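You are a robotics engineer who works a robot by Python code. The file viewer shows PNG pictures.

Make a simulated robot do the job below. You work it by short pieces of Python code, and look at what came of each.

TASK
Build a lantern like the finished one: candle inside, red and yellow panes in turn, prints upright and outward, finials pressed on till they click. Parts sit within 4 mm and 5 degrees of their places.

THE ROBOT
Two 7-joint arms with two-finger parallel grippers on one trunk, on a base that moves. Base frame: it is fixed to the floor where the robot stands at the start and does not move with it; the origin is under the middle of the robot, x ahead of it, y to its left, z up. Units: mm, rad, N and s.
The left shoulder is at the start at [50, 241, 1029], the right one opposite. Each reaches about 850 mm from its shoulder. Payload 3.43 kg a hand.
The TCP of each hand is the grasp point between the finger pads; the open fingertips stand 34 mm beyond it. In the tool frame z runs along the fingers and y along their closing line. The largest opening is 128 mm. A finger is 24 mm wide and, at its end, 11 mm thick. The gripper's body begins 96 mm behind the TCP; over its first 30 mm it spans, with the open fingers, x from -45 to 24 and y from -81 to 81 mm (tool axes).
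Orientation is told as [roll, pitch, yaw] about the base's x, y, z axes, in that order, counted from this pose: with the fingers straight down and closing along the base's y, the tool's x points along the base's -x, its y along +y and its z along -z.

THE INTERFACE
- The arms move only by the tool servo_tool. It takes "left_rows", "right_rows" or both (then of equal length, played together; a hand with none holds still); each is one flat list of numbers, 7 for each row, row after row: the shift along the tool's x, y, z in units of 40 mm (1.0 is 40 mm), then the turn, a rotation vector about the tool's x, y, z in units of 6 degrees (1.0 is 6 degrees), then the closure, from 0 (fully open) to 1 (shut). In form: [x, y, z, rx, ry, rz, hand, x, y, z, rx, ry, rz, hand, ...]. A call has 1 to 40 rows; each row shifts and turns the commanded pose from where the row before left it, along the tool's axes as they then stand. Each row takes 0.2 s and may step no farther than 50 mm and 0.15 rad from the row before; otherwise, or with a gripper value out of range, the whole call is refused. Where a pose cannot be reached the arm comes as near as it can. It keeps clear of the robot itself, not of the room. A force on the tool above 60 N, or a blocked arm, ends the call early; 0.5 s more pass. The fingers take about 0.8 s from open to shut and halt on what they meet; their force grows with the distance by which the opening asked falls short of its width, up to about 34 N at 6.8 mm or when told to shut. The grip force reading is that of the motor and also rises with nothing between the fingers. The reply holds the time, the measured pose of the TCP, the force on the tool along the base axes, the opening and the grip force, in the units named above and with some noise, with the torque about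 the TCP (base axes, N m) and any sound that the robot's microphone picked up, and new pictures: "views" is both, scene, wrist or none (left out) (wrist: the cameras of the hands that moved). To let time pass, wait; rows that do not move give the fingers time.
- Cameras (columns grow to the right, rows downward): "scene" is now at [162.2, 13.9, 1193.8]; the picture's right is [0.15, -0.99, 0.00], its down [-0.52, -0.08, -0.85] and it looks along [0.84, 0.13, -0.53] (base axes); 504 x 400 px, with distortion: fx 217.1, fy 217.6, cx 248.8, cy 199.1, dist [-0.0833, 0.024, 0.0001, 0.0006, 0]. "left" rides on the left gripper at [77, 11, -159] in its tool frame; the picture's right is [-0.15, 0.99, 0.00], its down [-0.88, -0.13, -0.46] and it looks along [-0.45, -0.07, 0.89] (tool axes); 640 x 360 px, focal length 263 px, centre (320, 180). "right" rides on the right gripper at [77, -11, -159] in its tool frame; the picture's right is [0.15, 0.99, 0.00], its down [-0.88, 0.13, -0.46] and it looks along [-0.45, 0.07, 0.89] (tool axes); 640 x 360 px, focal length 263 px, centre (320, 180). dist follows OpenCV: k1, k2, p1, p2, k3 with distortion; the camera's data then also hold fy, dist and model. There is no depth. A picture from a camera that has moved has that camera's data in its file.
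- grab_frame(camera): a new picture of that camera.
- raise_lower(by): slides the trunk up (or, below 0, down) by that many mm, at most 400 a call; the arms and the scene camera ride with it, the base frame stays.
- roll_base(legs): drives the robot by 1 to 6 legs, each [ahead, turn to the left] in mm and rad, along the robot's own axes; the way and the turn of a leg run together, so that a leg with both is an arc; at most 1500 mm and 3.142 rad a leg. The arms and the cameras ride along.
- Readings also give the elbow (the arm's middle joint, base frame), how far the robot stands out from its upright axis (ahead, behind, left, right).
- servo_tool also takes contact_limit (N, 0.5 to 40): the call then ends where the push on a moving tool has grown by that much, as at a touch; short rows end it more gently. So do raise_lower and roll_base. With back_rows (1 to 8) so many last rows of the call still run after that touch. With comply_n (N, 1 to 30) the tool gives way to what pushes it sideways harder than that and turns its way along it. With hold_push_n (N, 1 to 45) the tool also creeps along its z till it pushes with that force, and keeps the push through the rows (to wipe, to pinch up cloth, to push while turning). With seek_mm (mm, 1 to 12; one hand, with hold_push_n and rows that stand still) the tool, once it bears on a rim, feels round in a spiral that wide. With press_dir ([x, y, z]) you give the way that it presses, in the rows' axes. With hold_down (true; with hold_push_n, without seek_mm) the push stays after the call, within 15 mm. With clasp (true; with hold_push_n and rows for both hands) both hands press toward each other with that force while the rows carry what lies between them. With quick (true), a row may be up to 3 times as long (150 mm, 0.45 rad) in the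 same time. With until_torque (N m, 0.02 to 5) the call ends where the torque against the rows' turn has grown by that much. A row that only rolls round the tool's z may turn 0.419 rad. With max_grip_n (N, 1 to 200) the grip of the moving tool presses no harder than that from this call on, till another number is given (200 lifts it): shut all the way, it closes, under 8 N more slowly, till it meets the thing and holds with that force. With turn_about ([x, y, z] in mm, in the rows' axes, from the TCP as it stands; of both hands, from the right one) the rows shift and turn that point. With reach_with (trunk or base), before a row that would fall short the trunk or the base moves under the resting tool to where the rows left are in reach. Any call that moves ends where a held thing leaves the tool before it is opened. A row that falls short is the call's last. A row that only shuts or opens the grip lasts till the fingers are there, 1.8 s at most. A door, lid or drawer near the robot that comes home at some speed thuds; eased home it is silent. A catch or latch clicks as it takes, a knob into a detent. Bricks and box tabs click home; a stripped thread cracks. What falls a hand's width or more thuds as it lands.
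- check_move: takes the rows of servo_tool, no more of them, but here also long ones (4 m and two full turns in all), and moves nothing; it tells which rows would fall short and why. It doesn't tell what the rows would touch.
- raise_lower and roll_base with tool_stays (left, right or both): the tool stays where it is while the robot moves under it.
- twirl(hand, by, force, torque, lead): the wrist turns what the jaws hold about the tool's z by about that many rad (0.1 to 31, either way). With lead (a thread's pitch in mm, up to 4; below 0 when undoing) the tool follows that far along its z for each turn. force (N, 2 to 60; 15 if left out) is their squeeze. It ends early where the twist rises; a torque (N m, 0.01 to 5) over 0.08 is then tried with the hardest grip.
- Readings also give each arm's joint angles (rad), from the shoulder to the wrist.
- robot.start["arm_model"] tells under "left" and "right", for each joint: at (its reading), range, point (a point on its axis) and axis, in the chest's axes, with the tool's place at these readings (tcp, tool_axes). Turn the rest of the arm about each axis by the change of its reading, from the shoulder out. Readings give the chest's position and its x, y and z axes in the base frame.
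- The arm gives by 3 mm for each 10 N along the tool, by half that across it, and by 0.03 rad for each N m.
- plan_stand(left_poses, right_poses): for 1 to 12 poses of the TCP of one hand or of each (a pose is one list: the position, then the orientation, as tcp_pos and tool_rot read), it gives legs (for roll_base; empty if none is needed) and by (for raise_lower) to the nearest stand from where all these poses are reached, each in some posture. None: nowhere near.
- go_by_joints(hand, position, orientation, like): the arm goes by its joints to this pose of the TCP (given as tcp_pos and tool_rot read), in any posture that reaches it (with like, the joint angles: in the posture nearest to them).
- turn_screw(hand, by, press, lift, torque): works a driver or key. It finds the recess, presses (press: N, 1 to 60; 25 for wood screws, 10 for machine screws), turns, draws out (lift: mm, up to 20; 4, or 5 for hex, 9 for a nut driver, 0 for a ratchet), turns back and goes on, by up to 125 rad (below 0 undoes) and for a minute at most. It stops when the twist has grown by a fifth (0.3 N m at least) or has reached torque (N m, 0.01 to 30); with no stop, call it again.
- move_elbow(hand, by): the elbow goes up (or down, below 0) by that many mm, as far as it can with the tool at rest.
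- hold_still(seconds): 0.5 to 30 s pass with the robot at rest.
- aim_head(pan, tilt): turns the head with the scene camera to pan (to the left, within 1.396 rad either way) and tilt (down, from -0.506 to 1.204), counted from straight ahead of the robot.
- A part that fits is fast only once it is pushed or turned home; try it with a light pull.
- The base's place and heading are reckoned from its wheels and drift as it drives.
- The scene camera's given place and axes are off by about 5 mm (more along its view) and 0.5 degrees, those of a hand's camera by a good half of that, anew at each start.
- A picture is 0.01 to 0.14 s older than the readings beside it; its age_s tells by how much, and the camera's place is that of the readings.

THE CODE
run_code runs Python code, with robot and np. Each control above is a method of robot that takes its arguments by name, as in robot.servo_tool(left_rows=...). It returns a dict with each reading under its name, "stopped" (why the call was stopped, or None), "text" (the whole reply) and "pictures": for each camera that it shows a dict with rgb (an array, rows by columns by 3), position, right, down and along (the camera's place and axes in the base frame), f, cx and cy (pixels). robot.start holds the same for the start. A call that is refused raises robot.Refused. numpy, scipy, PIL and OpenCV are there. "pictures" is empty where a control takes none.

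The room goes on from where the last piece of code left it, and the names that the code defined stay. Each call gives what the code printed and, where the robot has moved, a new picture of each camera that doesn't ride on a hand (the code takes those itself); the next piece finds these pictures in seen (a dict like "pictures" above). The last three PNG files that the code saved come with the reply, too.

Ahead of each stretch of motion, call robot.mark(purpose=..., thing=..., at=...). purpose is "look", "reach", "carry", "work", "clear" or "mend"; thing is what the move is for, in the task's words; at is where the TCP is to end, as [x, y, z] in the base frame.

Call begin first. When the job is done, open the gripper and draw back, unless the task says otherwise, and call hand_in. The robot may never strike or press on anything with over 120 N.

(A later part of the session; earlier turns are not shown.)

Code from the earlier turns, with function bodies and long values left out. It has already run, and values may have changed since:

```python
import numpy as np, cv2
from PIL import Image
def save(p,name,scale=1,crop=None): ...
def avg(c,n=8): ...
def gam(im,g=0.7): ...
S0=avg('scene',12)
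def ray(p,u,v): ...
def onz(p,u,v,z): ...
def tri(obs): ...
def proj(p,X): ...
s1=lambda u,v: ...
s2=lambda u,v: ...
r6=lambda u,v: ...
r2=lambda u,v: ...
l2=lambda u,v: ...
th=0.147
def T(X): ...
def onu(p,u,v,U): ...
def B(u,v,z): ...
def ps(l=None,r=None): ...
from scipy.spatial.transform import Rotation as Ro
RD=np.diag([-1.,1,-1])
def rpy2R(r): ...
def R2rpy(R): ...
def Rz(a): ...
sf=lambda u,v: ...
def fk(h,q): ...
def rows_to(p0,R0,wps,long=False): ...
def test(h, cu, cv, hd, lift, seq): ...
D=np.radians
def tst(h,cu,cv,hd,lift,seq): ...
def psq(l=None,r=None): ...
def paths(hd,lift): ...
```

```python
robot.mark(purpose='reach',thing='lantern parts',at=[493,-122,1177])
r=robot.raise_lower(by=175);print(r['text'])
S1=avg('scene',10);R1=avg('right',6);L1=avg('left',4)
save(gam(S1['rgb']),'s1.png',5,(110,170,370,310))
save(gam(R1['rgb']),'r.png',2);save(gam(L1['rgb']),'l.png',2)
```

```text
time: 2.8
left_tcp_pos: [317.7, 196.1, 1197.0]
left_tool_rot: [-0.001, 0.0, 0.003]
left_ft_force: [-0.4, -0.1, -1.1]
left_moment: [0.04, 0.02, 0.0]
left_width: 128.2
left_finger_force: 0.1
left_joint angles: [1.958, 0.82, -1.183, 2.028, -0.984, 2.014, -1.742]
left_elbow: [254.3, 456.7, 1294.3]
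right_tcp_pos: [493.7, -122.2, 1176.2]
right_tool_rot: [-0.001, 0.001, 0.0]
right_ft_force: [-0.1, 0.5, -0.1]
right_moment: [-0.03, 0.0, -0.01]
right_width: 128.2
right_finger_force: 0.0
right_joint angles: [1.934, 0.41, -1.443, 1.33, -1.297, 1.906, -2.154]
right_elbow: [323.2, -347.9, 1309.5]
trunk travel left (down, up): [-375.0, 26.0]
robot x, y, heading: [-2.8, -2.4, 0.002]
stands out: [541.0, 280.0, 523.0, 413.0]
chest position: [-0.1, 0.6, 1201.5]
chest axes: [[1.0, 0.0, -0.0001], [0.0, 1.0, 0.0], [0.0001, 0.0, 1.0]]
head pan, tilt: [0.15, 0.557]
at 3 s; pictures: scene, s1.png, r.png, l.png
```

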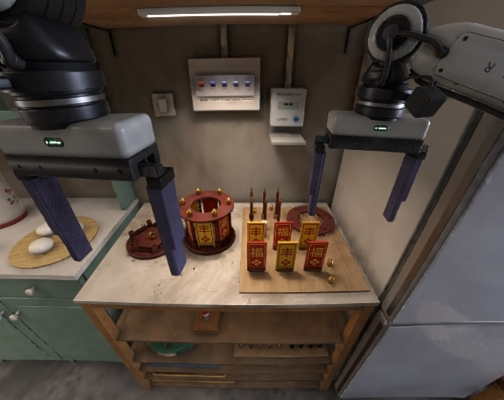

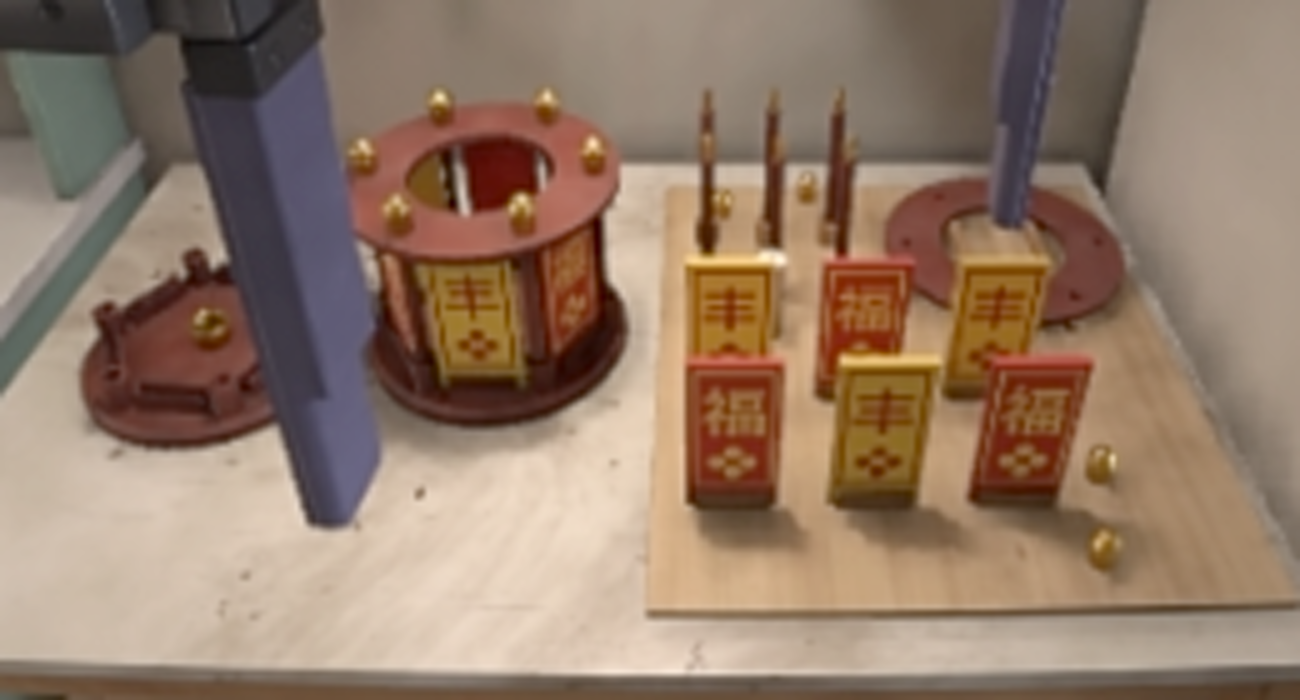

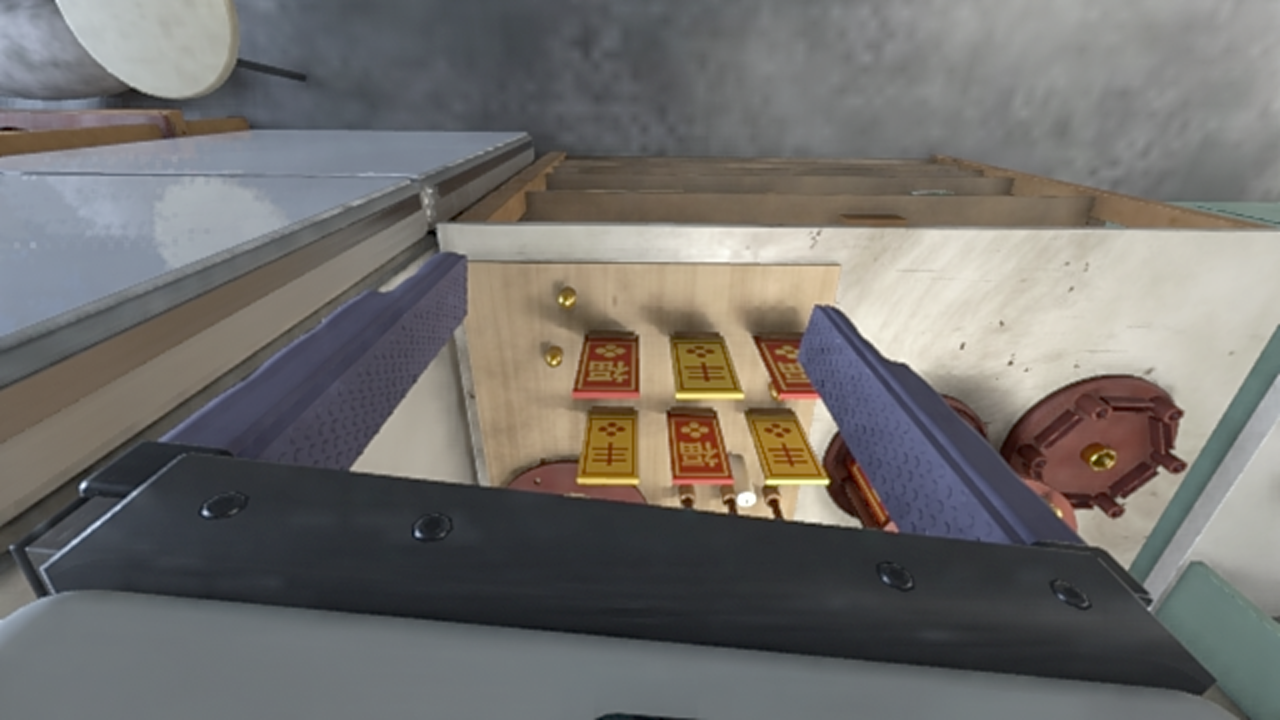

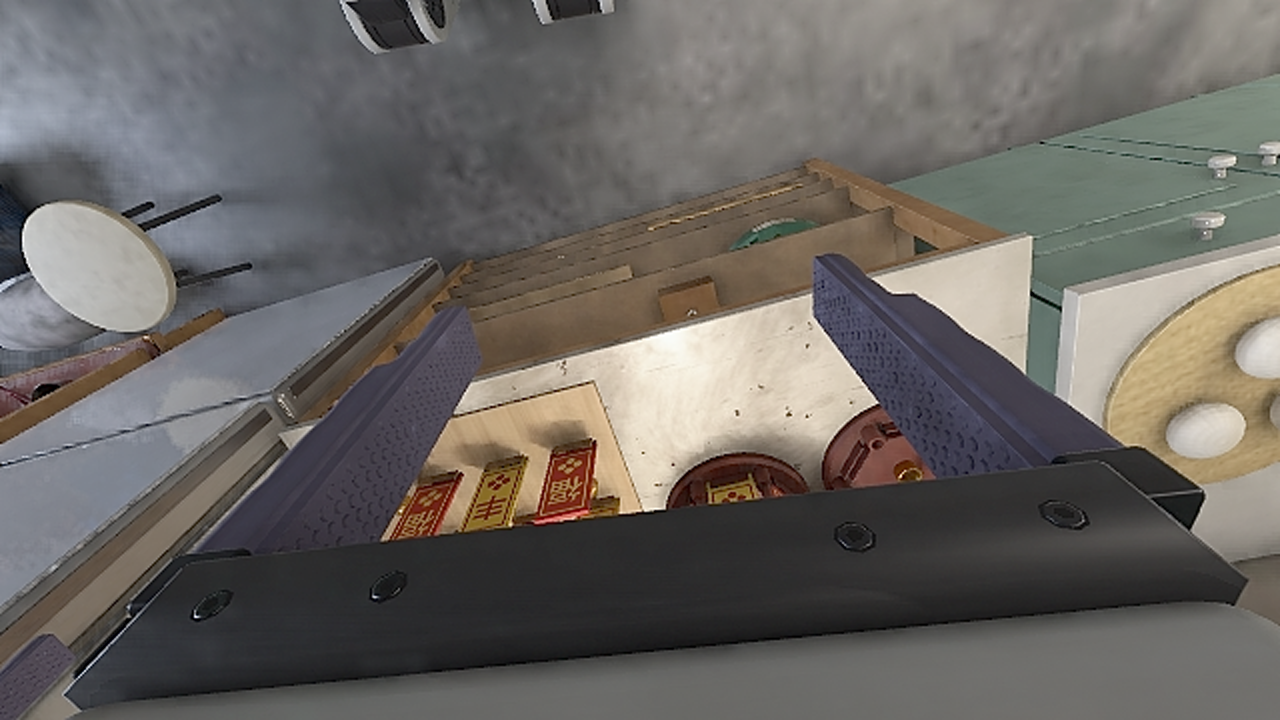

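```python
save(gam(S1['rgb']),'s1.png',2.5)
save(gam(np.vstack([S0['rgb'][0:110,140:340],S1['rgb'][45:155,140:340]])),'s2.png',5)
r12=lambda u,v:(R1,(u+.5)/2-.5,(v+.5)/2-.5)
l12=lambda u,v:(L1,(u+.5)/2-.5,(v+.5)/2-.5)
s15=lambda u,v:(S1,110+(u+.5)/5-.5,170+(v+.5)/5-.5)
for n,o in [('board corner',[r2(917,333),r12(839,265),l2(581,474),l12(594,381)]),('table corner',[r2(358,280),r12(438,225)]),('table left',[l2(1178,289),l12(1031,237)]),
  ('candle top',[r12(746,498),s15(772,260),s2(342,418)]),('finA',[s15(807,187),s2(390,352)]),('holder',[r12(1103,459),r6(868,470)])]:
    X,e=tri(o);print(n,T(X),e)
for a in [(438,225),(800,227),(1270,232)]: print(T(onz(*r12(*a),785)))
```

```text
board corner [559.2  22.4 784.9] [0.5, 2.5, 1.7, 1.0]
table corner [ 513.  -399.2  790.2] [1.0, 1.0]
table left [529.9 542.9 776.1] [1.2, 1.2]
candle top [815.5 -69.1 859. ] [0.7, 3.1, 2.5]
finA [1014.4 -112.4  792.4] [0.5, 0.5]
holder [794.2 374.7 814.2] [0.0, 0.0]
[ 513.3 -401.7  785. ]
[516.5 -26.8 785. ]
[523.2 463.7 785. ]
at 3 s; pictures: s1.png, s2.png
```

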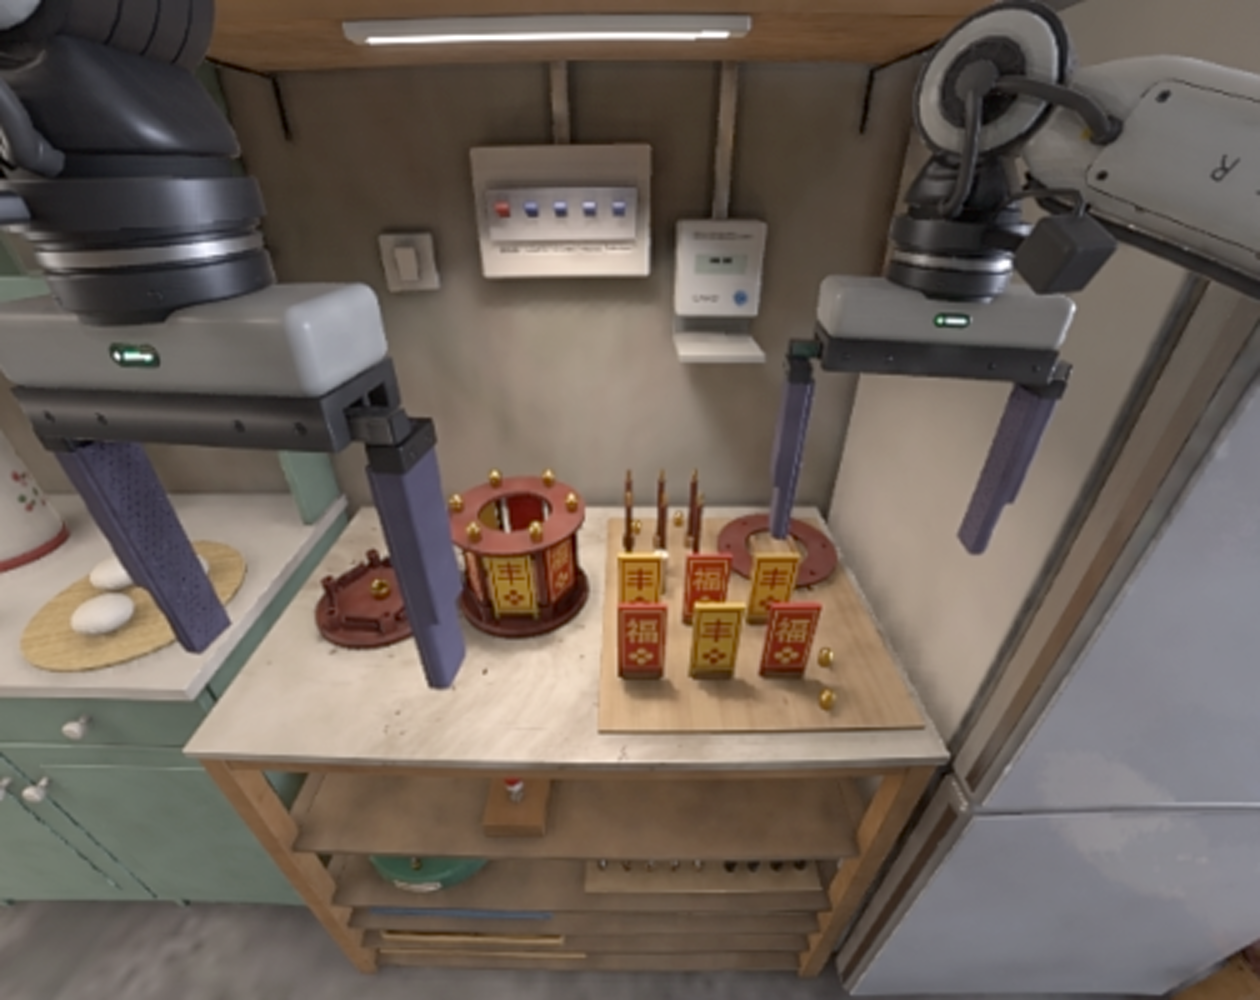

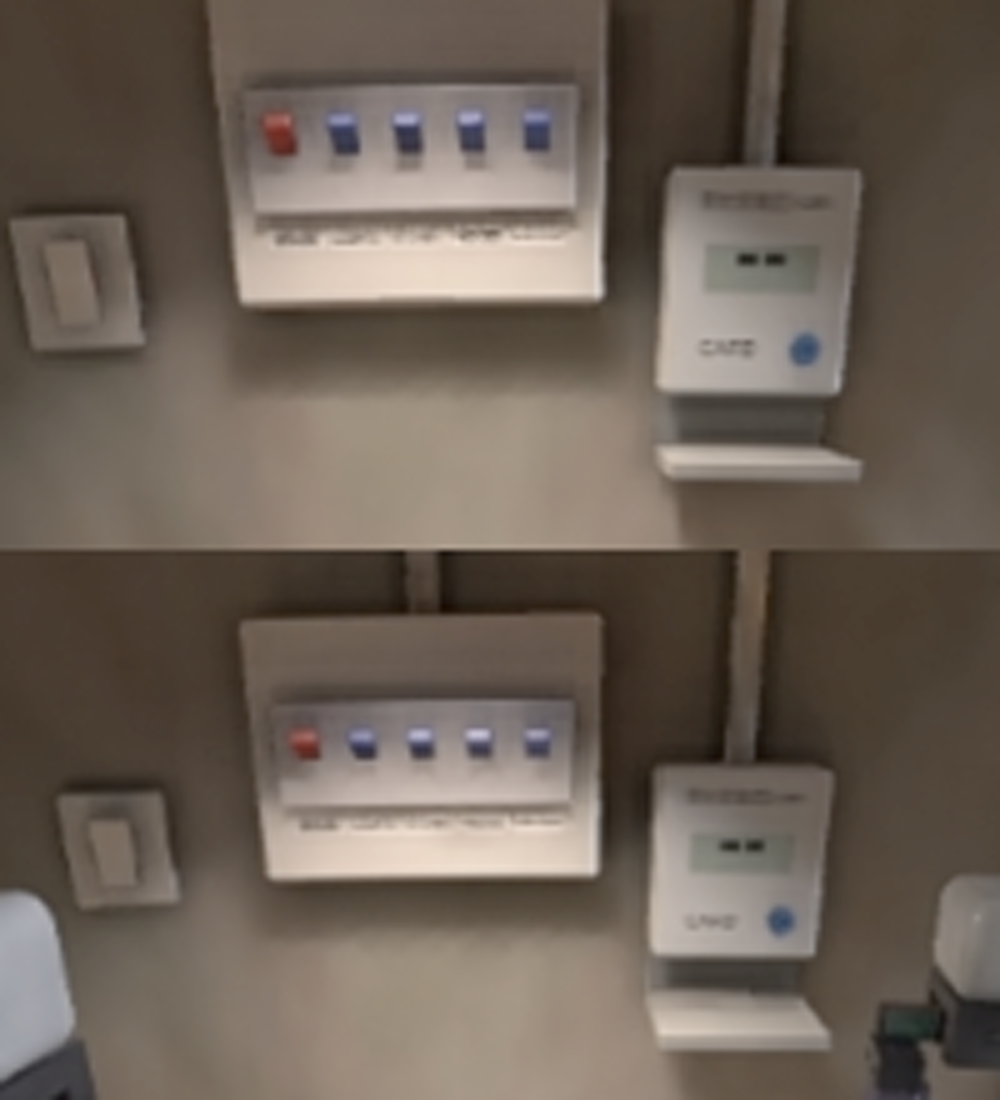

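```python
a0=lambda u,v:(S0,140+(u+.5)/5-.5,(v+.5)/5-.5)
a1=lambda u,v:(S1,140+(u+.5)/5-.5,45+(v-550+.5)/5-.5)
for n,o in [('red switch',[a0(279,132),a1(303,744)]),('fuse br',[a0(603,300),a1(600,876)]),('meter button',[a0(804,349),a1(781,920)]),('shelf r',[a0(861,478),a1(829,1047)]),('shelf l',[a0(668,478),a1(664,1047)]),('switch',[a0(32,350),a1(80,907)])]:
    X,e=tri(o);print(n,T(X),e)
sg=lambda u,v:(S1,(u+.5)/2.5-.5,(v+.5)/2.5-.5)
print('shelf/wall',T(onu(*sg(640,62),1130)),'lamp',T(onz(*sg(550,35),1600)))
```

```text
red switch [1033.8  167.9 1316.9] [0.6, 0.6]
fuse br [1062.4  -49.2 1219. ] [0.9, 0.9]
meter button [1048.4 -193.1 1189.2] [0.4, 0.4]
shelf r [ 969.8 -224.2 1111.3] [0.3, 0.3]
shelf l [ 972.9  -94.9 1109.4] [3.1, 3.1]
switch [1095.9  384.  1193.5] [1.3, 1.3]
shelf/wall [1130.   -32.2 1505.8] lamp [1477.7  134.4 1600. ]
at 3 s; pictures: none, as the robot has not moved
```

```python
from scipy.optimize import fsolve
def drive(legs,x=-2.8,y=-2.4,h=0.002):
    for a,t in legs:
        c=a*np.sinc(t/2/np.pi);x+=c*np.cos(h+t/2);y+=c*np.sin(h+t/2);h+=t
    return np.array([x,y,h])
G=B(222,235,0);Hf=0.55+th
mk=lambda v:[[20,v[0]],[v[1],0],[70,Hf-0.002-v[0]]]
v=fsolve(lambda v:drive(mk(v))[:2]-G[:2],[1,250]);legs=[[float(a),float(b)] for a,b in mk(v)];print(legs)
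robot.mark(purpose='reach',thing='lantern base plate',at=[645,490,1176])
r=robot.roll_base(legs=legs);print(r['text'])
R2=avg('right',8)
save(gam(R2['rgb']),'r.png',2)
```

```text
[[20.0, 1.019029223436279], [240.70696426915032, 0.0], [70.0, -0.32402922343627893]]
time: 8.6
left_tcp_pos: [311.3, 620.8, 1197.5]
left_tool_rot: [0.002, 0.0, 0.697]
left_ft_force: [-0.5, 0.0, 0.5]
left_moment: [0.0, 0.01, 0.04]
left_width: 128.2
left_finger_force: 0.1
left_joint angles: [1.958, 0.82, -1.182, 2.03, -0.983, 2.014, -1.74]
left_elbow: [97.8, 783.0, 1290.1]
right_tcp_pos: [650.5, 489.1, 1177.3]
right_tool_rot: [-0.001, -0.001, 0.696]
right_ft_force: [0.0, 0.5, -0.6]
right_moment: [0.0, 0.01, 0.02]
right_width: 128.2
right_finger_force: 0.1
right_joint angles: [1.934, 0.412, -1.442, 1.332, -1.297, 1.908, -2.152]
right_elbow: [663.3, 209.0, 1310.6]
trunk travel left (down, up): [-373.0, 28.0]
robot x, y, heading: [193.8, 269.9, 0.699]
stands out: [540.0, 280.0, 522.0, 414.0]
chest position: [193.2, 268.0, 1202.9]
chest axes: [[0.7673, 0.6413, -0.0002], [-0.6413, 0.7673, 0.0002], [0.0003, -0.0001, 1.0]]
head pan, tilt: [0.15, 0.557]
at 9 s; pictures: scene, r.png
```

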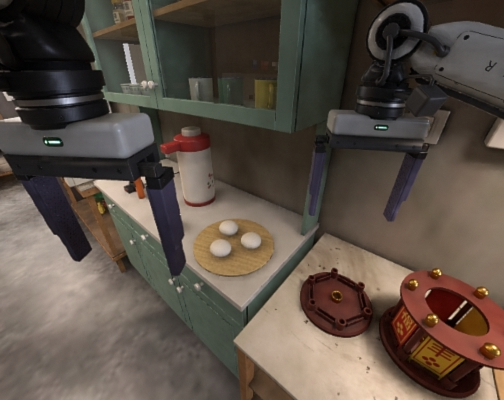

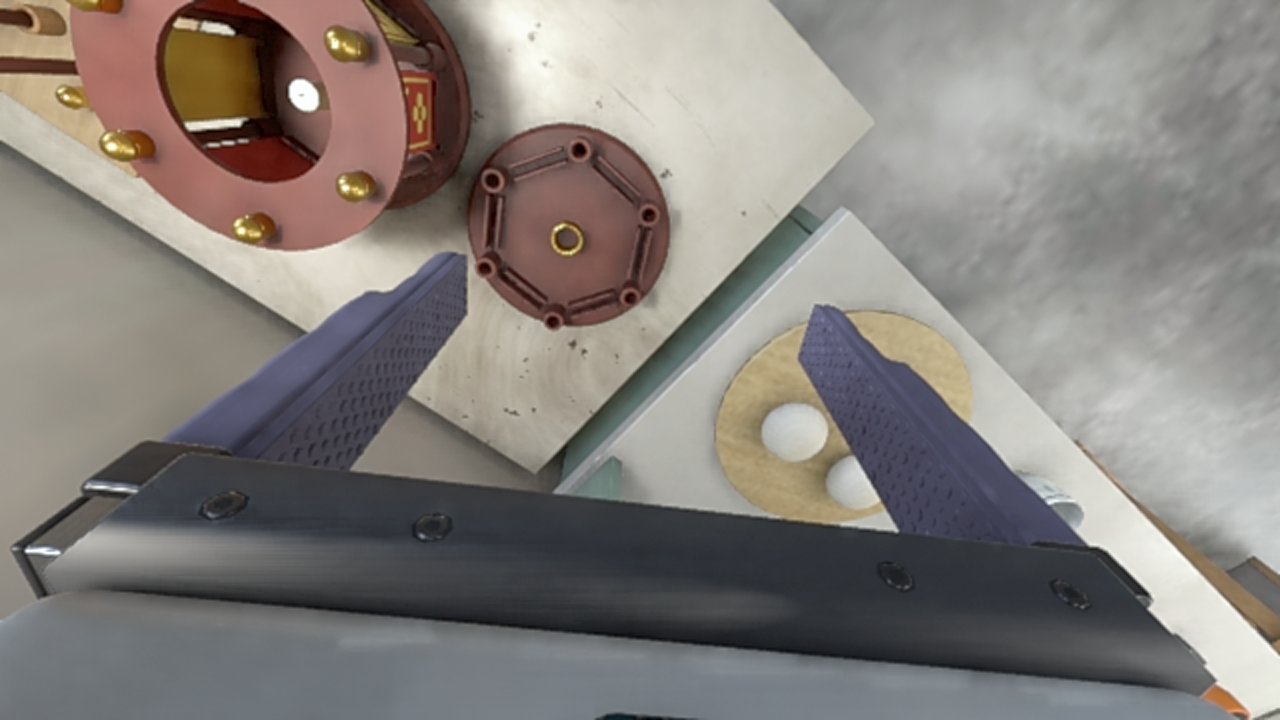

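```python
robot.mark(purpose='look',thing='lantern parts',at=[650,489,1177])
r=robot.aim_head(pan=-0.95,tilt=0.85)
S2=avg('scene',10);print({k:v for k,v in S2.items() if k!='rgb'})
save(gam(S2['rgb']),'s1.png',2.5)
save(gam(R2['rgb']),'r.png',8,(225,52,345,172))
save(gam(R2['rgb']),'r2.png',5,(0,0,245,135))
```

```text
{'position': array([ 325.6,  292.3, 1341.3]), 'right': array([-0.3, -1. ,  0. ]), 'down': array([-0.7,  0.2, -0.7]), 'along': array([ 0.6, -0.2, -0.8]), 'f': 217.1, 'cx': 248.8, 'cy': 199.1, 'fy': 217.6, 'dist': array([-0.1,  0. ,  0. ,  0. ,  0. ]), 'model': 'radial', 'age_s': 0.044}
at 10 s; pictures: scene, s1.png, r.png, r2.png
```

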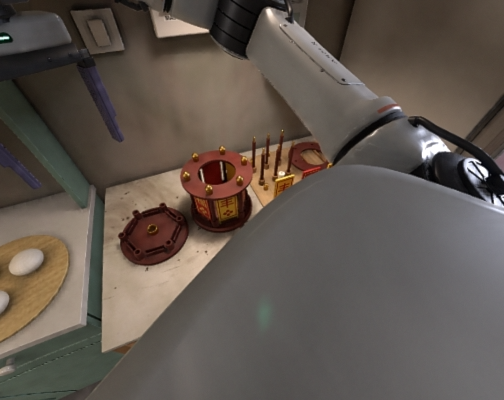

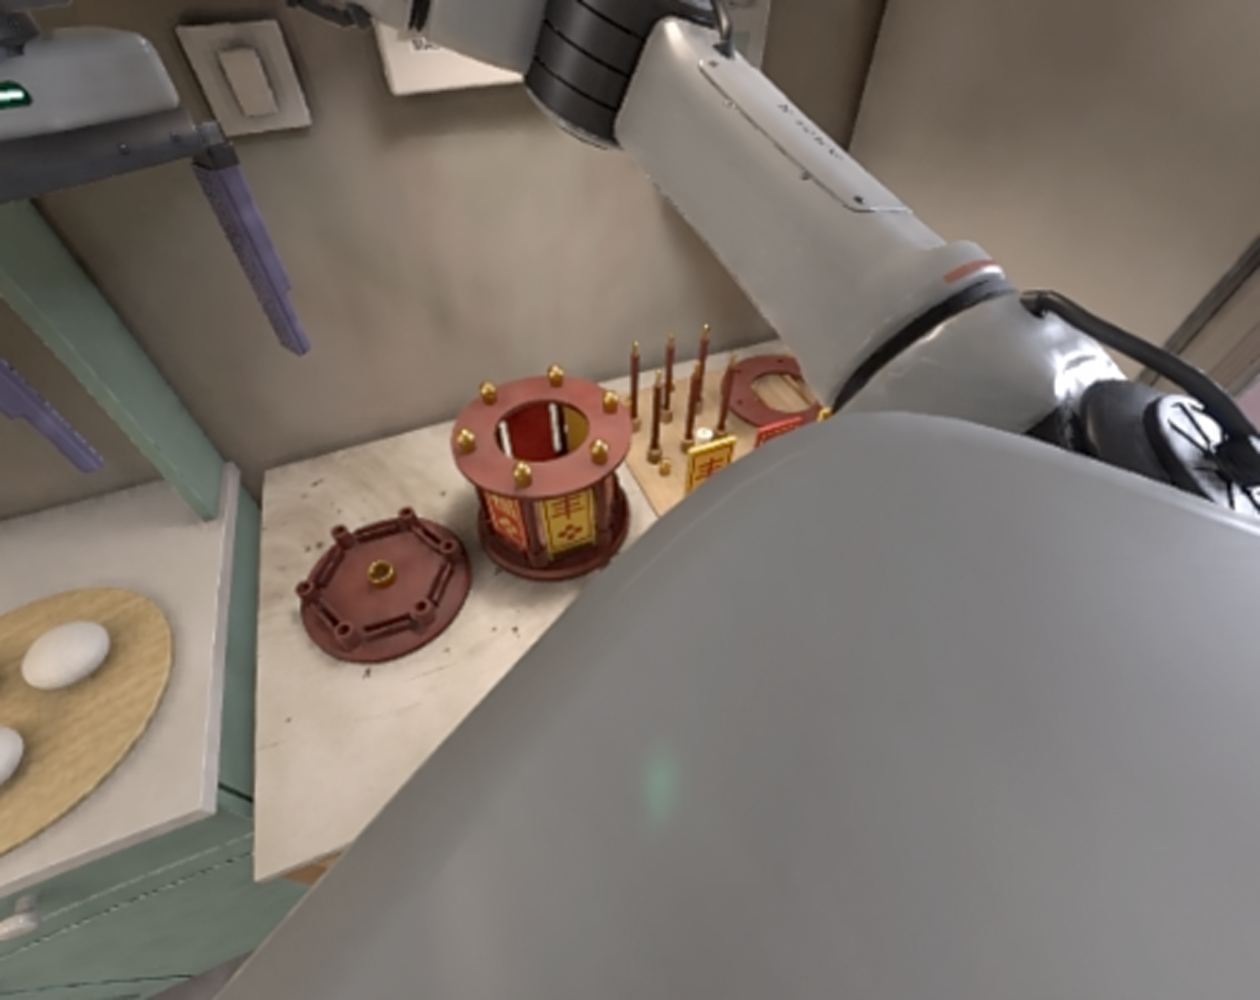

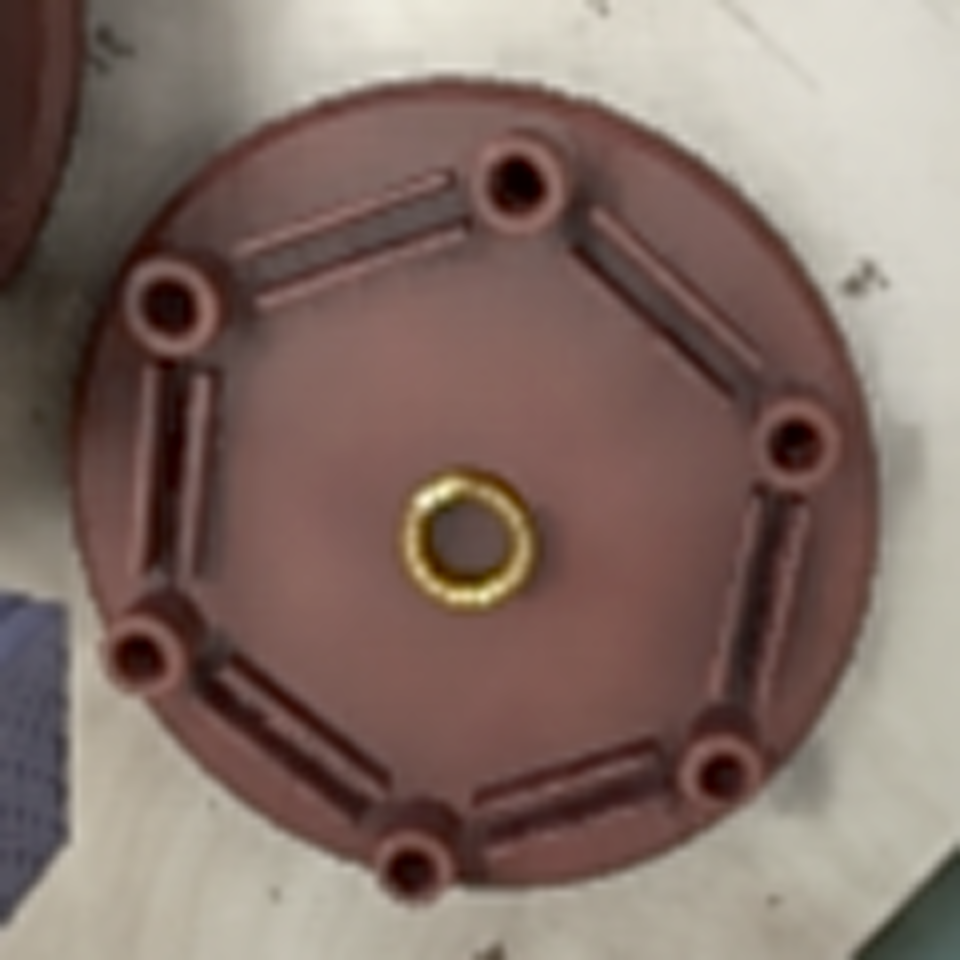

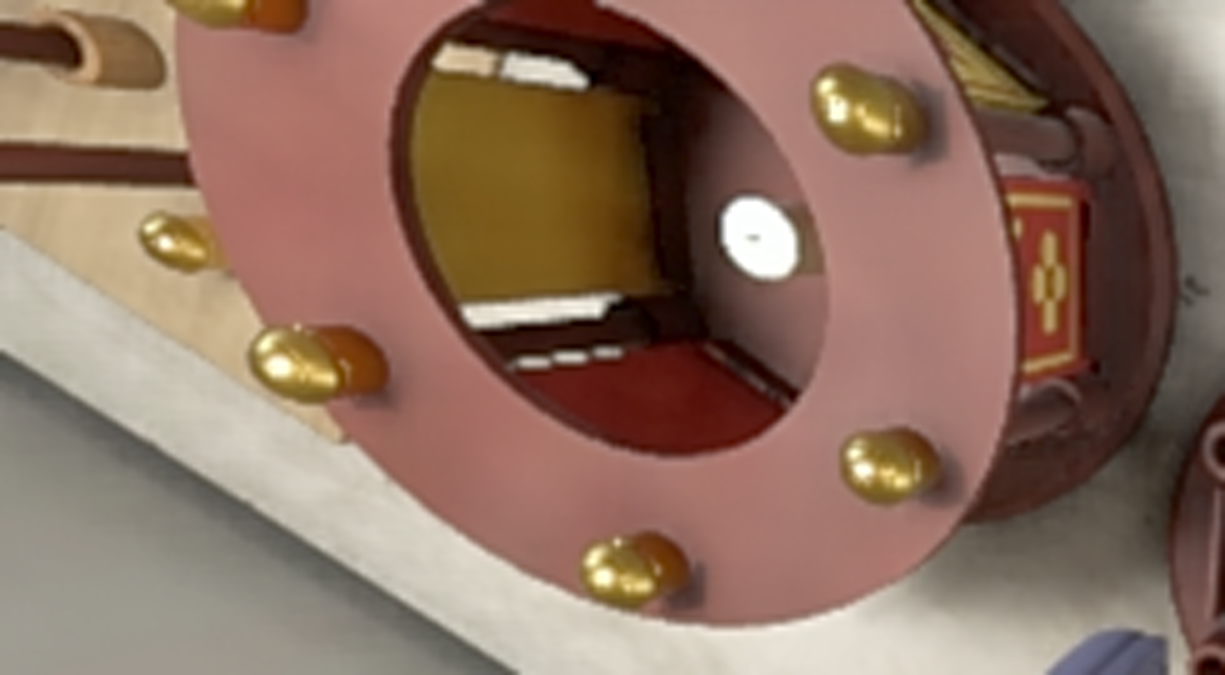

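```python
r=robot.grab_frame(camera='right');print(r['text']);print(r.keys())
RT=Rz(th)   # table -> base
def toT(p):
    q=dict(p)
    for k in ('position','right','down','along'): q[k]=RT.T@np.array(p[k],float)
    return q
def pose(r): return RT.T@np.array(r['right_tcp_pos'],float), RT.T@rpy2R(r['right_tool_rot'])
ps_=[]
for i in range(10):
    r=robot.grab_frame(camera='right');p=r['pictures']['right']
    ps_.append(np.r_[p['position'],1000*p['along'],r.get('right_tcp_pos',[0,0,0])])
print(np.array(ps_))
r8=lambda u,v:(R2,225+(u+.5)/8-.5,52+(v+.5)/8-.5)
sh=lambda u,v:(S2,(u+.5)/2.5-.5,(v+.5)/2.5-.5)
for a,b in [((517,185),(346,629)),((170,306),(422,606)),((143,657),(449,545)),((412,871),(408,513)),((720,776),(339,531)),((796,442),(304,588)),((468,541),(381,570))]:
    X,e=tri([r8(*a),sh(*b)]);print(T(X),e,T(onz(*r8(*a),822)))
```

```text
taken
dict_keys(['stopped', 'text', 'taken', 'pictures'])
[[ 597.3  432.  1334.4  303.2  340.4 -890.     0.     0.     0. ]
 [ 597.3  432.  1334.4  303.2  340.4 -890.     0.     0.     0. ]
 [ 597.3  432.  1334.4  303.2  340.4 -890.     0.     0.     0. ]
 [ 597.3  432.  1334.4  303.2  340.4 -890.     0.     0.     0. ]
 [ 597.3  432.  1334.4  303.2  340.4 -890.     0.     0.     0. ]
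 [ 597.3  432.  1334.4  303.2  340.4 -890.     0.     0.     0. ]
 [ 597.3  432.  1334.4  303.2  340.4 -890.     0.     0.     0. ]
 [ 597.3  432.  1334.4  303.2  340.4 -890.     0.     0.     0. ]
 [ 597.3  432.  1334.4  303.2  340.4 -890.     0.     0.     0. ]
 [ 597.3  432.  1334.4  303.2  340.4 -890.     0.     0.     0. ]]
[697.2 358.4 896.2] [34.5, 34.5] [726.2 327.4 822. ]
[789.6 307.5 770.4] [38.9, 38.9] [799.  281.1 822. ]
[966.  307.5 615.8] [7.0, 7.0] [874.9 321.5 822. ]
[886.8 367.6 804.4] [41.5, 41.5] [879.1 407.1 822. ]
[781.4 405.4 915.3] [26.4, 26.4] [806.7 452.7 822. ]
[711.6 402.9 930.5] [5.7, 5.7] [729.5 413.1 822. ]
[802.3 367.9 809.8] [0.4, 0.4] [799.  366.8 822. ]
at 10 s; pictures: none, as the robot has not moved
```

```python
last=robot.hold_still(seconds=0.5) if False else None
cur_p=RT.T@np.array([650.5,489.1,1177.3]);cur_R=RT.T@rpy2R([-0.001,-0.001,0.696])
def Ry(a): return Ro.from_euler('y',a).as_matrix()
def Rx(a): return Ro.from_euler('x',a).as_matrix()
def ori(yaw,tilt=0): return Rz(D(yaw))@Ry(-D(tilt))@RD   # tilt>0: fingers lean away from the camera side
def chk(seq):
    wps=[(s[:3],ori(*s[3:]),0) for s in seq]
    t=robot.check_move(right_rows=rows_to(cur_p,cur_R,wps))['text']
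    return t.replace('right hand would fall short: ','').replace('(1 is at the shoulder)','').split('; another')[0][:200]
print(cur_p, 'shoulder',T([193.2,268,0])+Rz(0.699-th)@[50,-241,0])
for z in (860,900,1000,1080):
    print(z,chk([(800,350,1080,0),(879,407,1080,0),(879,407,z,0)]),'|',chk([(800,350,1080,0),(807,453,1080,0),(807,453,z,0)]))
for d in (0,10,20,30): print(d,chk([(800,350,1080,0),(879+d*.8,407+d*.6,900,0)]))
for d in (0,20,40,60): print(d,chk([(800,100,1080,-20),(865+d,-235,950,-110),(865+d,-235,825,-110)]))
for d in (0,20,40): print(d,chk([(800,100,1080,-20),(905+d,-120,1030,-30),(905+d,-120,890,-30)]))
for t in (0,15,25,35): print(t,chk([(800,100,1080,-20),(850,-100,900,-25,t),(1000,-112,830,-25,t)]))
```

```text
[ 715.1  388.5 1177.3] shoulder [399.3  57.8   0. ]
860 every row is in reach | every row is in reach
900 every row is in reach | every row is in reach
1000 every row is in reach | every row is in reach
1080 every row is in reach | every row is in reach
0 every row is in reach
10 every row is in reach
20 row 2 (row 2: the arm is stretched; short by 10.0 mm and 0.0 rad; no clear posture reaches the last pose from here; it does with the base 100.0 mm ahead and 0.0 to the left; it does with the tool turn
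30 row 2 (row 2: joint 4 at its end ; short by 23.0 mm and 0.0 rad; no clear posture reaches the last pose from here; it does with the base 100.0 mm ahead and 0.0 to the left; it does with the tool turne
0 every row is in reach
20 every row is in reach
40 every row is in reach
60 row 3 (row 3: the arm is stretched; short by 20.0 mm and 0.0 rad; the last pose is in reach with the trunk moved by -50.0 mm; with reach_with the robot looks for a place from which the rows are in rea
0 every row is in reach
20 every row is in reach
40 every row is in reach
0 row 3 (row 3: the arm is stretched; short by 27.0 mm and 0.0 rad; no clear posture reaches the last pose from here; it does with the base 100.0 mm ahead and 0.0 to the left and the trunk moved by -150
15 every row is in reach
25 every row is in reach
35 every row is in reach
at 10 s; pictures: scene
```

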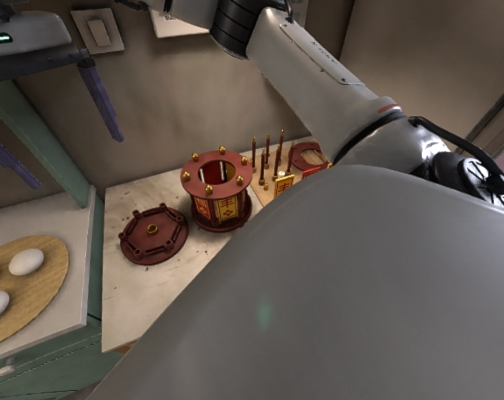

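```python
LOG=[];VIEWS={}
def state(r,yaw_hint):
    p,R=pose(r);e=np.degrees(R2rpy(R));e[2]+=360*round((yaw_hint-e[2])/360)
    return np.r_[p,e[2],e[0],e[1]]
def SR(s): return rpy2R(D([s[4],s[5],s[3]]))
class C: pass
C.s=np.r_[cur_p,np.degrees(0.696-th),0,0];C.w=128.;C.cmd=C.s.copy()
def W(u,v,z,yaw=None,w=None,rx=0,ry=0,b=40): return dict(s=[u,v,z,yaw,rx,ry,w],b=b)
def plan(wps,s0,w0,vmax=44,amax=16,rmax=7.8):
    P=[np.r_[s0,w0]];bs=[0]
    for k in wps:
        s=list(k['s'])
        if s[3] is None: s[3]=P[-1][3]
        if s[6] is None: s[6]=P[-1][6]
        P.append(np.array(s,float));bs.append(k['b'])
    def L(d): 
        d=np.atleast_2d(d);return np.maximum(np.linalg.norm(d[:,:3],axis=1),np.linalg.norm(d[:,3:6],axis=1)*vmax/rmax)
    pts=[P[0]]
    for i in range(1,len(P)-1):
        l0,l1=L(P[i]-P[i-1])[0]+1e-9,L(P[i+1]-P[i])[0]+1e-9
        a=P[i]+(P[i-1]-P[i])*min(bs[i]/l0,1 if i==1 else .5);c=P[i]+(P[i+1]-P[i])*min(bs[i]/l1,1 if i==len(P)-2 else .5)
        for t in np.linspace(0,1,12): pts.append((1-t)**2*a+2*t*(1-t)*P[i]+t*t*c)
    pts.append(P[-1]);pts=np.array(pts)
    S=np.r_[0,np.cumsum(L(np.diff(pts,axis=0))+1e-9)];tot=S[-1]
    for n in range(1,200):
        k=np.arange(n);v=np.minimum(vmax,amax*np.minimum(k+1,n-k-0.3))
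        if v.sum()>=tot: break
    ss=np.cumsum(v)*tot/v.sum()
    return np.stack([np.interp(ss,S,pts[:,j]) for j in range(7)],1)
def torows(tr,s0):
    return rows_to(s0[:3],SR(s0),[(t[:3],SR(t),float(np.clip(1-t[6]/128.,0,1))) for t in tr])
def upd(r,hint):
    C.s=state(r,hint);C.r=r;LOG.append(r)
def rep(r):
    f=RT.T@np.array(r['right_ft_force'])
    ex=[l for l in r['text'].split('\n') if not l.startswith(('left_','right_','trunk','robot x','stands','chest','head','time'))]
    print('t%.1f'%r['time'],'at',C.s.round(2),'F',f,'w',r['right_width'],'gf',r['right_finger_force'],'q',r['right_joint angles'],'elb',T(r['right_elbow']).round(),ex)
def go(wps,vmax=44,amax=16,still=0,dry=False,check=True,**kw):
    tr=plan(wps,C.s,C.w,vmax,amax)
    if still: tr=np.vstack([tr]+[tr[-1:]]*still)
    rows=torows(tr,C.s)
    if check or dry:
        t=robot.check_move(right_rows=rows[:280])['text']
        if dry: print(len(tr),t);return tr
        if 'every row' not in t: raise Exception(t)
    for i in range(0,len(rows),280):
        r=robot.servo_tool(right_rows=rows[i:i+280],**kw)
        if r['stopped']: break
    C.w=tr[-1][6];C.cmd=tr[-1][:6];upd(r,tr[-1][3]);rep(r)
    return r
def mark(purpose,thing,u,v,z): robot.mark(purpose=purpose,thing=thing,at=[round(float(x),1) for x in B(u,v,z)])
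def snap(name,n=6,scale=2,g=0.75):
    p=toT(avg('right',n));p['s']=C.s.copy();VIEWS[name]=p
    if scale: save(gam(p['rgb'],g),'r.png',scale)
    return p
np.set_printoptions(precision=2,suppress=True,linewidth=170)
mark('reach','candle',770,270,1060)
go([W(770,270,1060,10,w=90)])
p=snap('a1')
print(C.s,SR(C.s).T@(p['position']-C.s[:3]))
```

```text
t12.3 at [ 769.34  270.63 1058.7    10.08    0.29   -0.06] F [-0.52  0.58  0.2 ] w 95.4 gf 0.0 q [1.876, 0.848, -1.689, 1.681, -1.358, 1.655, -1.939] elb [ 695.  -23. 1263.] ["right joints allow a turn about the tool's z of: [5.061, -1.047]"]
[ 769.34  270.63 1058.7    10.08    0.29   -0.06] [  78.19  -12.42 -158.24]
at 12 s; pictures: scene, r.png
```

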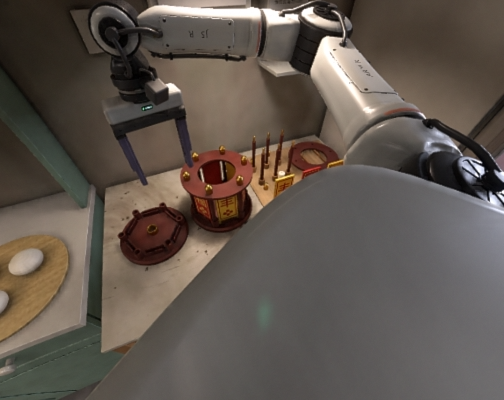

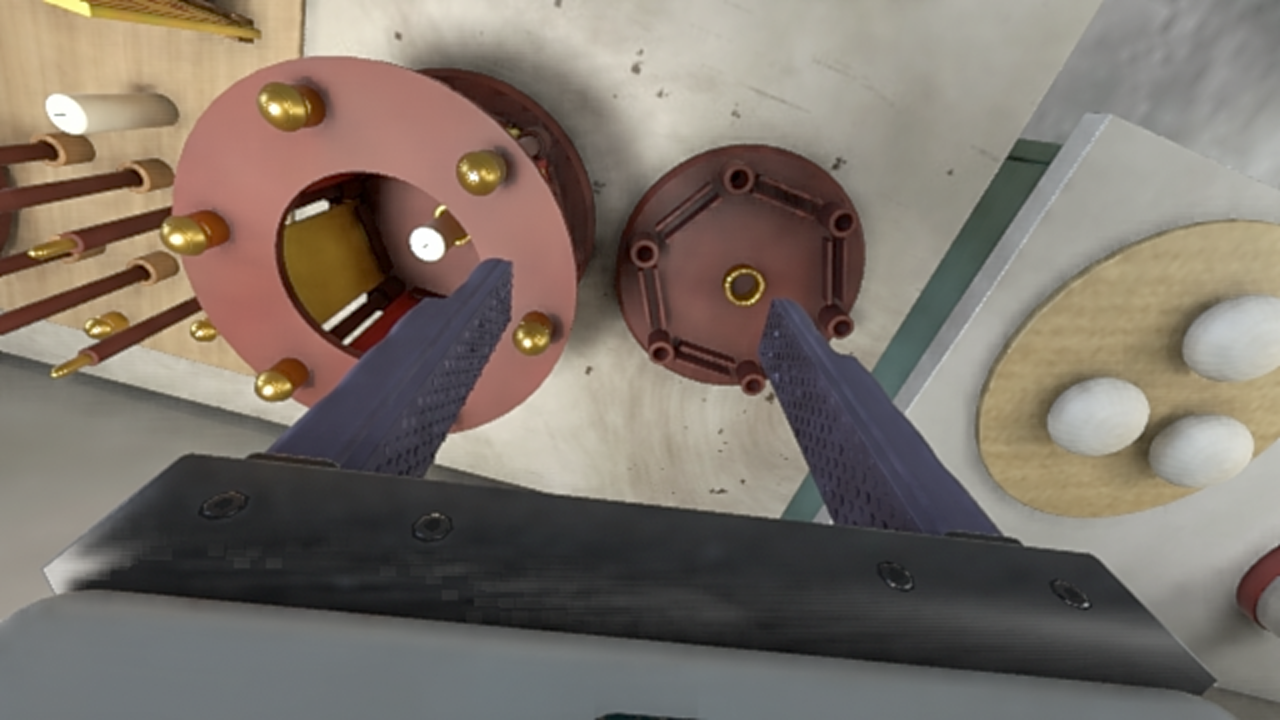

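```python
mark('reach','candle',810,-65,1020)
go([W(790,80,1055,-5,w=70,b=100),W(810,-65,1020,-15,w=46)],still=1)
p=snap('a2')
print(C.s,SR(C.s).T@(p['position']-C.s[:3]))
```

```text
t15.6 at [ 808.3   -64.29 1021.4   -14.95   -0.29    0.06] F [ 0.13  0.18 -0.2 ] w 60.1 gf 0.0 q [1.859, 1.662, -1.656, 1.705, -1.573, 1.778, -2.286] elb [ 556. -212. 1200.] ["right joints allow a turn about the tool's z of: [5.236, -0.698]"]
[ 808.3   -64.29 1021.4   -14.95   -0.29    0.06] [  77.27  -12.14 -158.76]
at 16 s; pictures: scene, r.png
```

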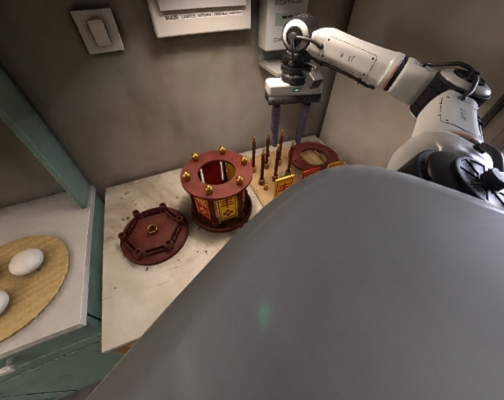

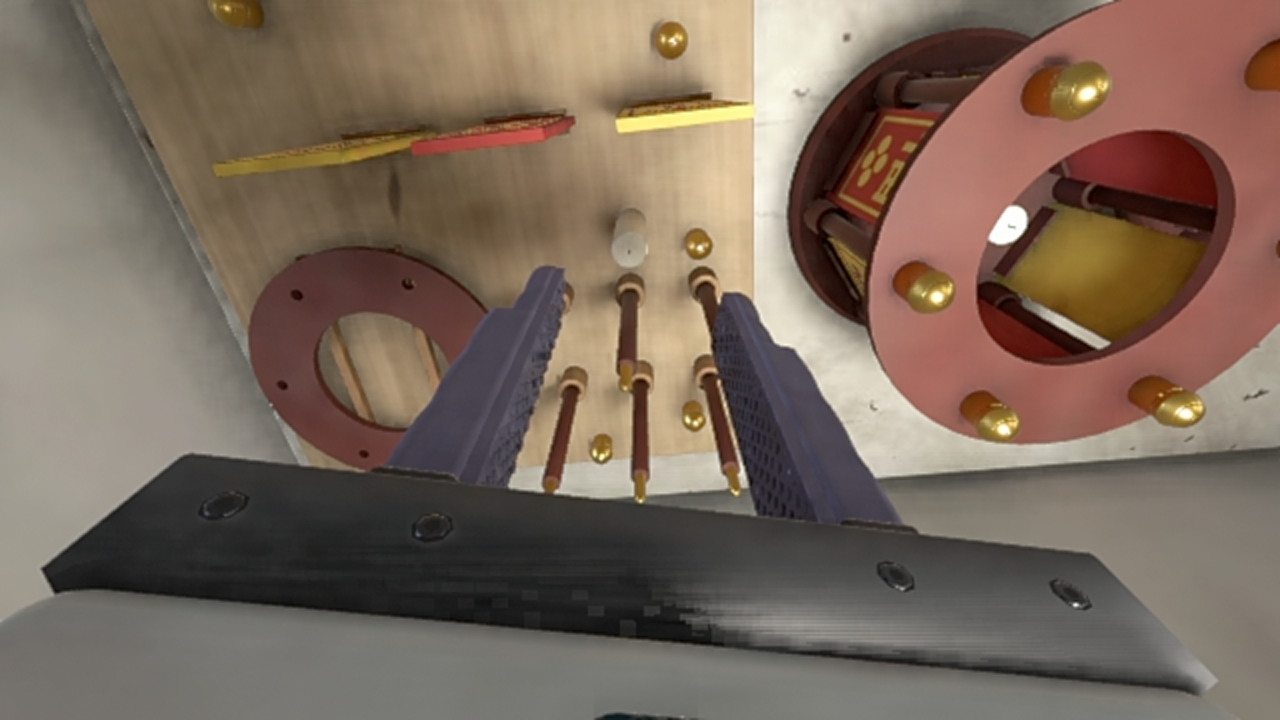

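```python
def still(t=0.5):
    r=robot.hold_still(seconds=t);upd(r,C.s[3]);rep(r);return r
r=still()
p=snap('a2b',scale=0)
print(C.s,SR(C.s).T@(p['position']-C.s[:3]),p['position'],VIEWS['a2']['position'])
def zoom(name,box,sc,fn='z.png',g=0.75,grid=True):
    p=VIEWS[name] if isinstance(name,str) else name
    im=gam(p['rgb'],g)[box[1]:box[3],box[0]:box[2]]
    im=cv2.resize(im,None,fx=sc,fy=sc,interpolation=cv2.INTER_CUBIC)
    Image.fromarray(im).save(fn);print(fn,'box',box,'scale',sc)
    return lambda u,v:(p,box[0]+(u+.5)/sc-.5,box[1]+(v+.5)/sc-.5)
za2=zoom('a2',(255,90,385,260),7,'z1.png')
za1=zoom('a1',(0,30,130,200),7,'z2.png')
zb1=zoom('a1',(300,65,440,205),7,'z3.png')
```

```text
t16.2 at [ 808.46  -63.91 1021.4   -14.95   -0.29    0.06] F [ 0.05 -0.31  0.1 ] w 46.4 gf 0.1 q [1.857, 1.66, -1.656, 1.705, -1.573, 1.778, -2.286] elb [ 555. -211. 1196.] []
[ 808.46  -63.91 1021.4   -14.95   -0.29    0.06] [  77.33  -12.45 -158.66] [ 730.89  -55.25 1180.2 ] [ 730.88  -55.35 1180.3 ]
z1.png box (255, 90, 385, 260) scale 7
z2.png box (0, 30, 130, 200) scale 7
z3.png box (300, 65, 440, 205) scale 7
at 16 s; pictures: scene, z1.png, z2.png, z3.png
```

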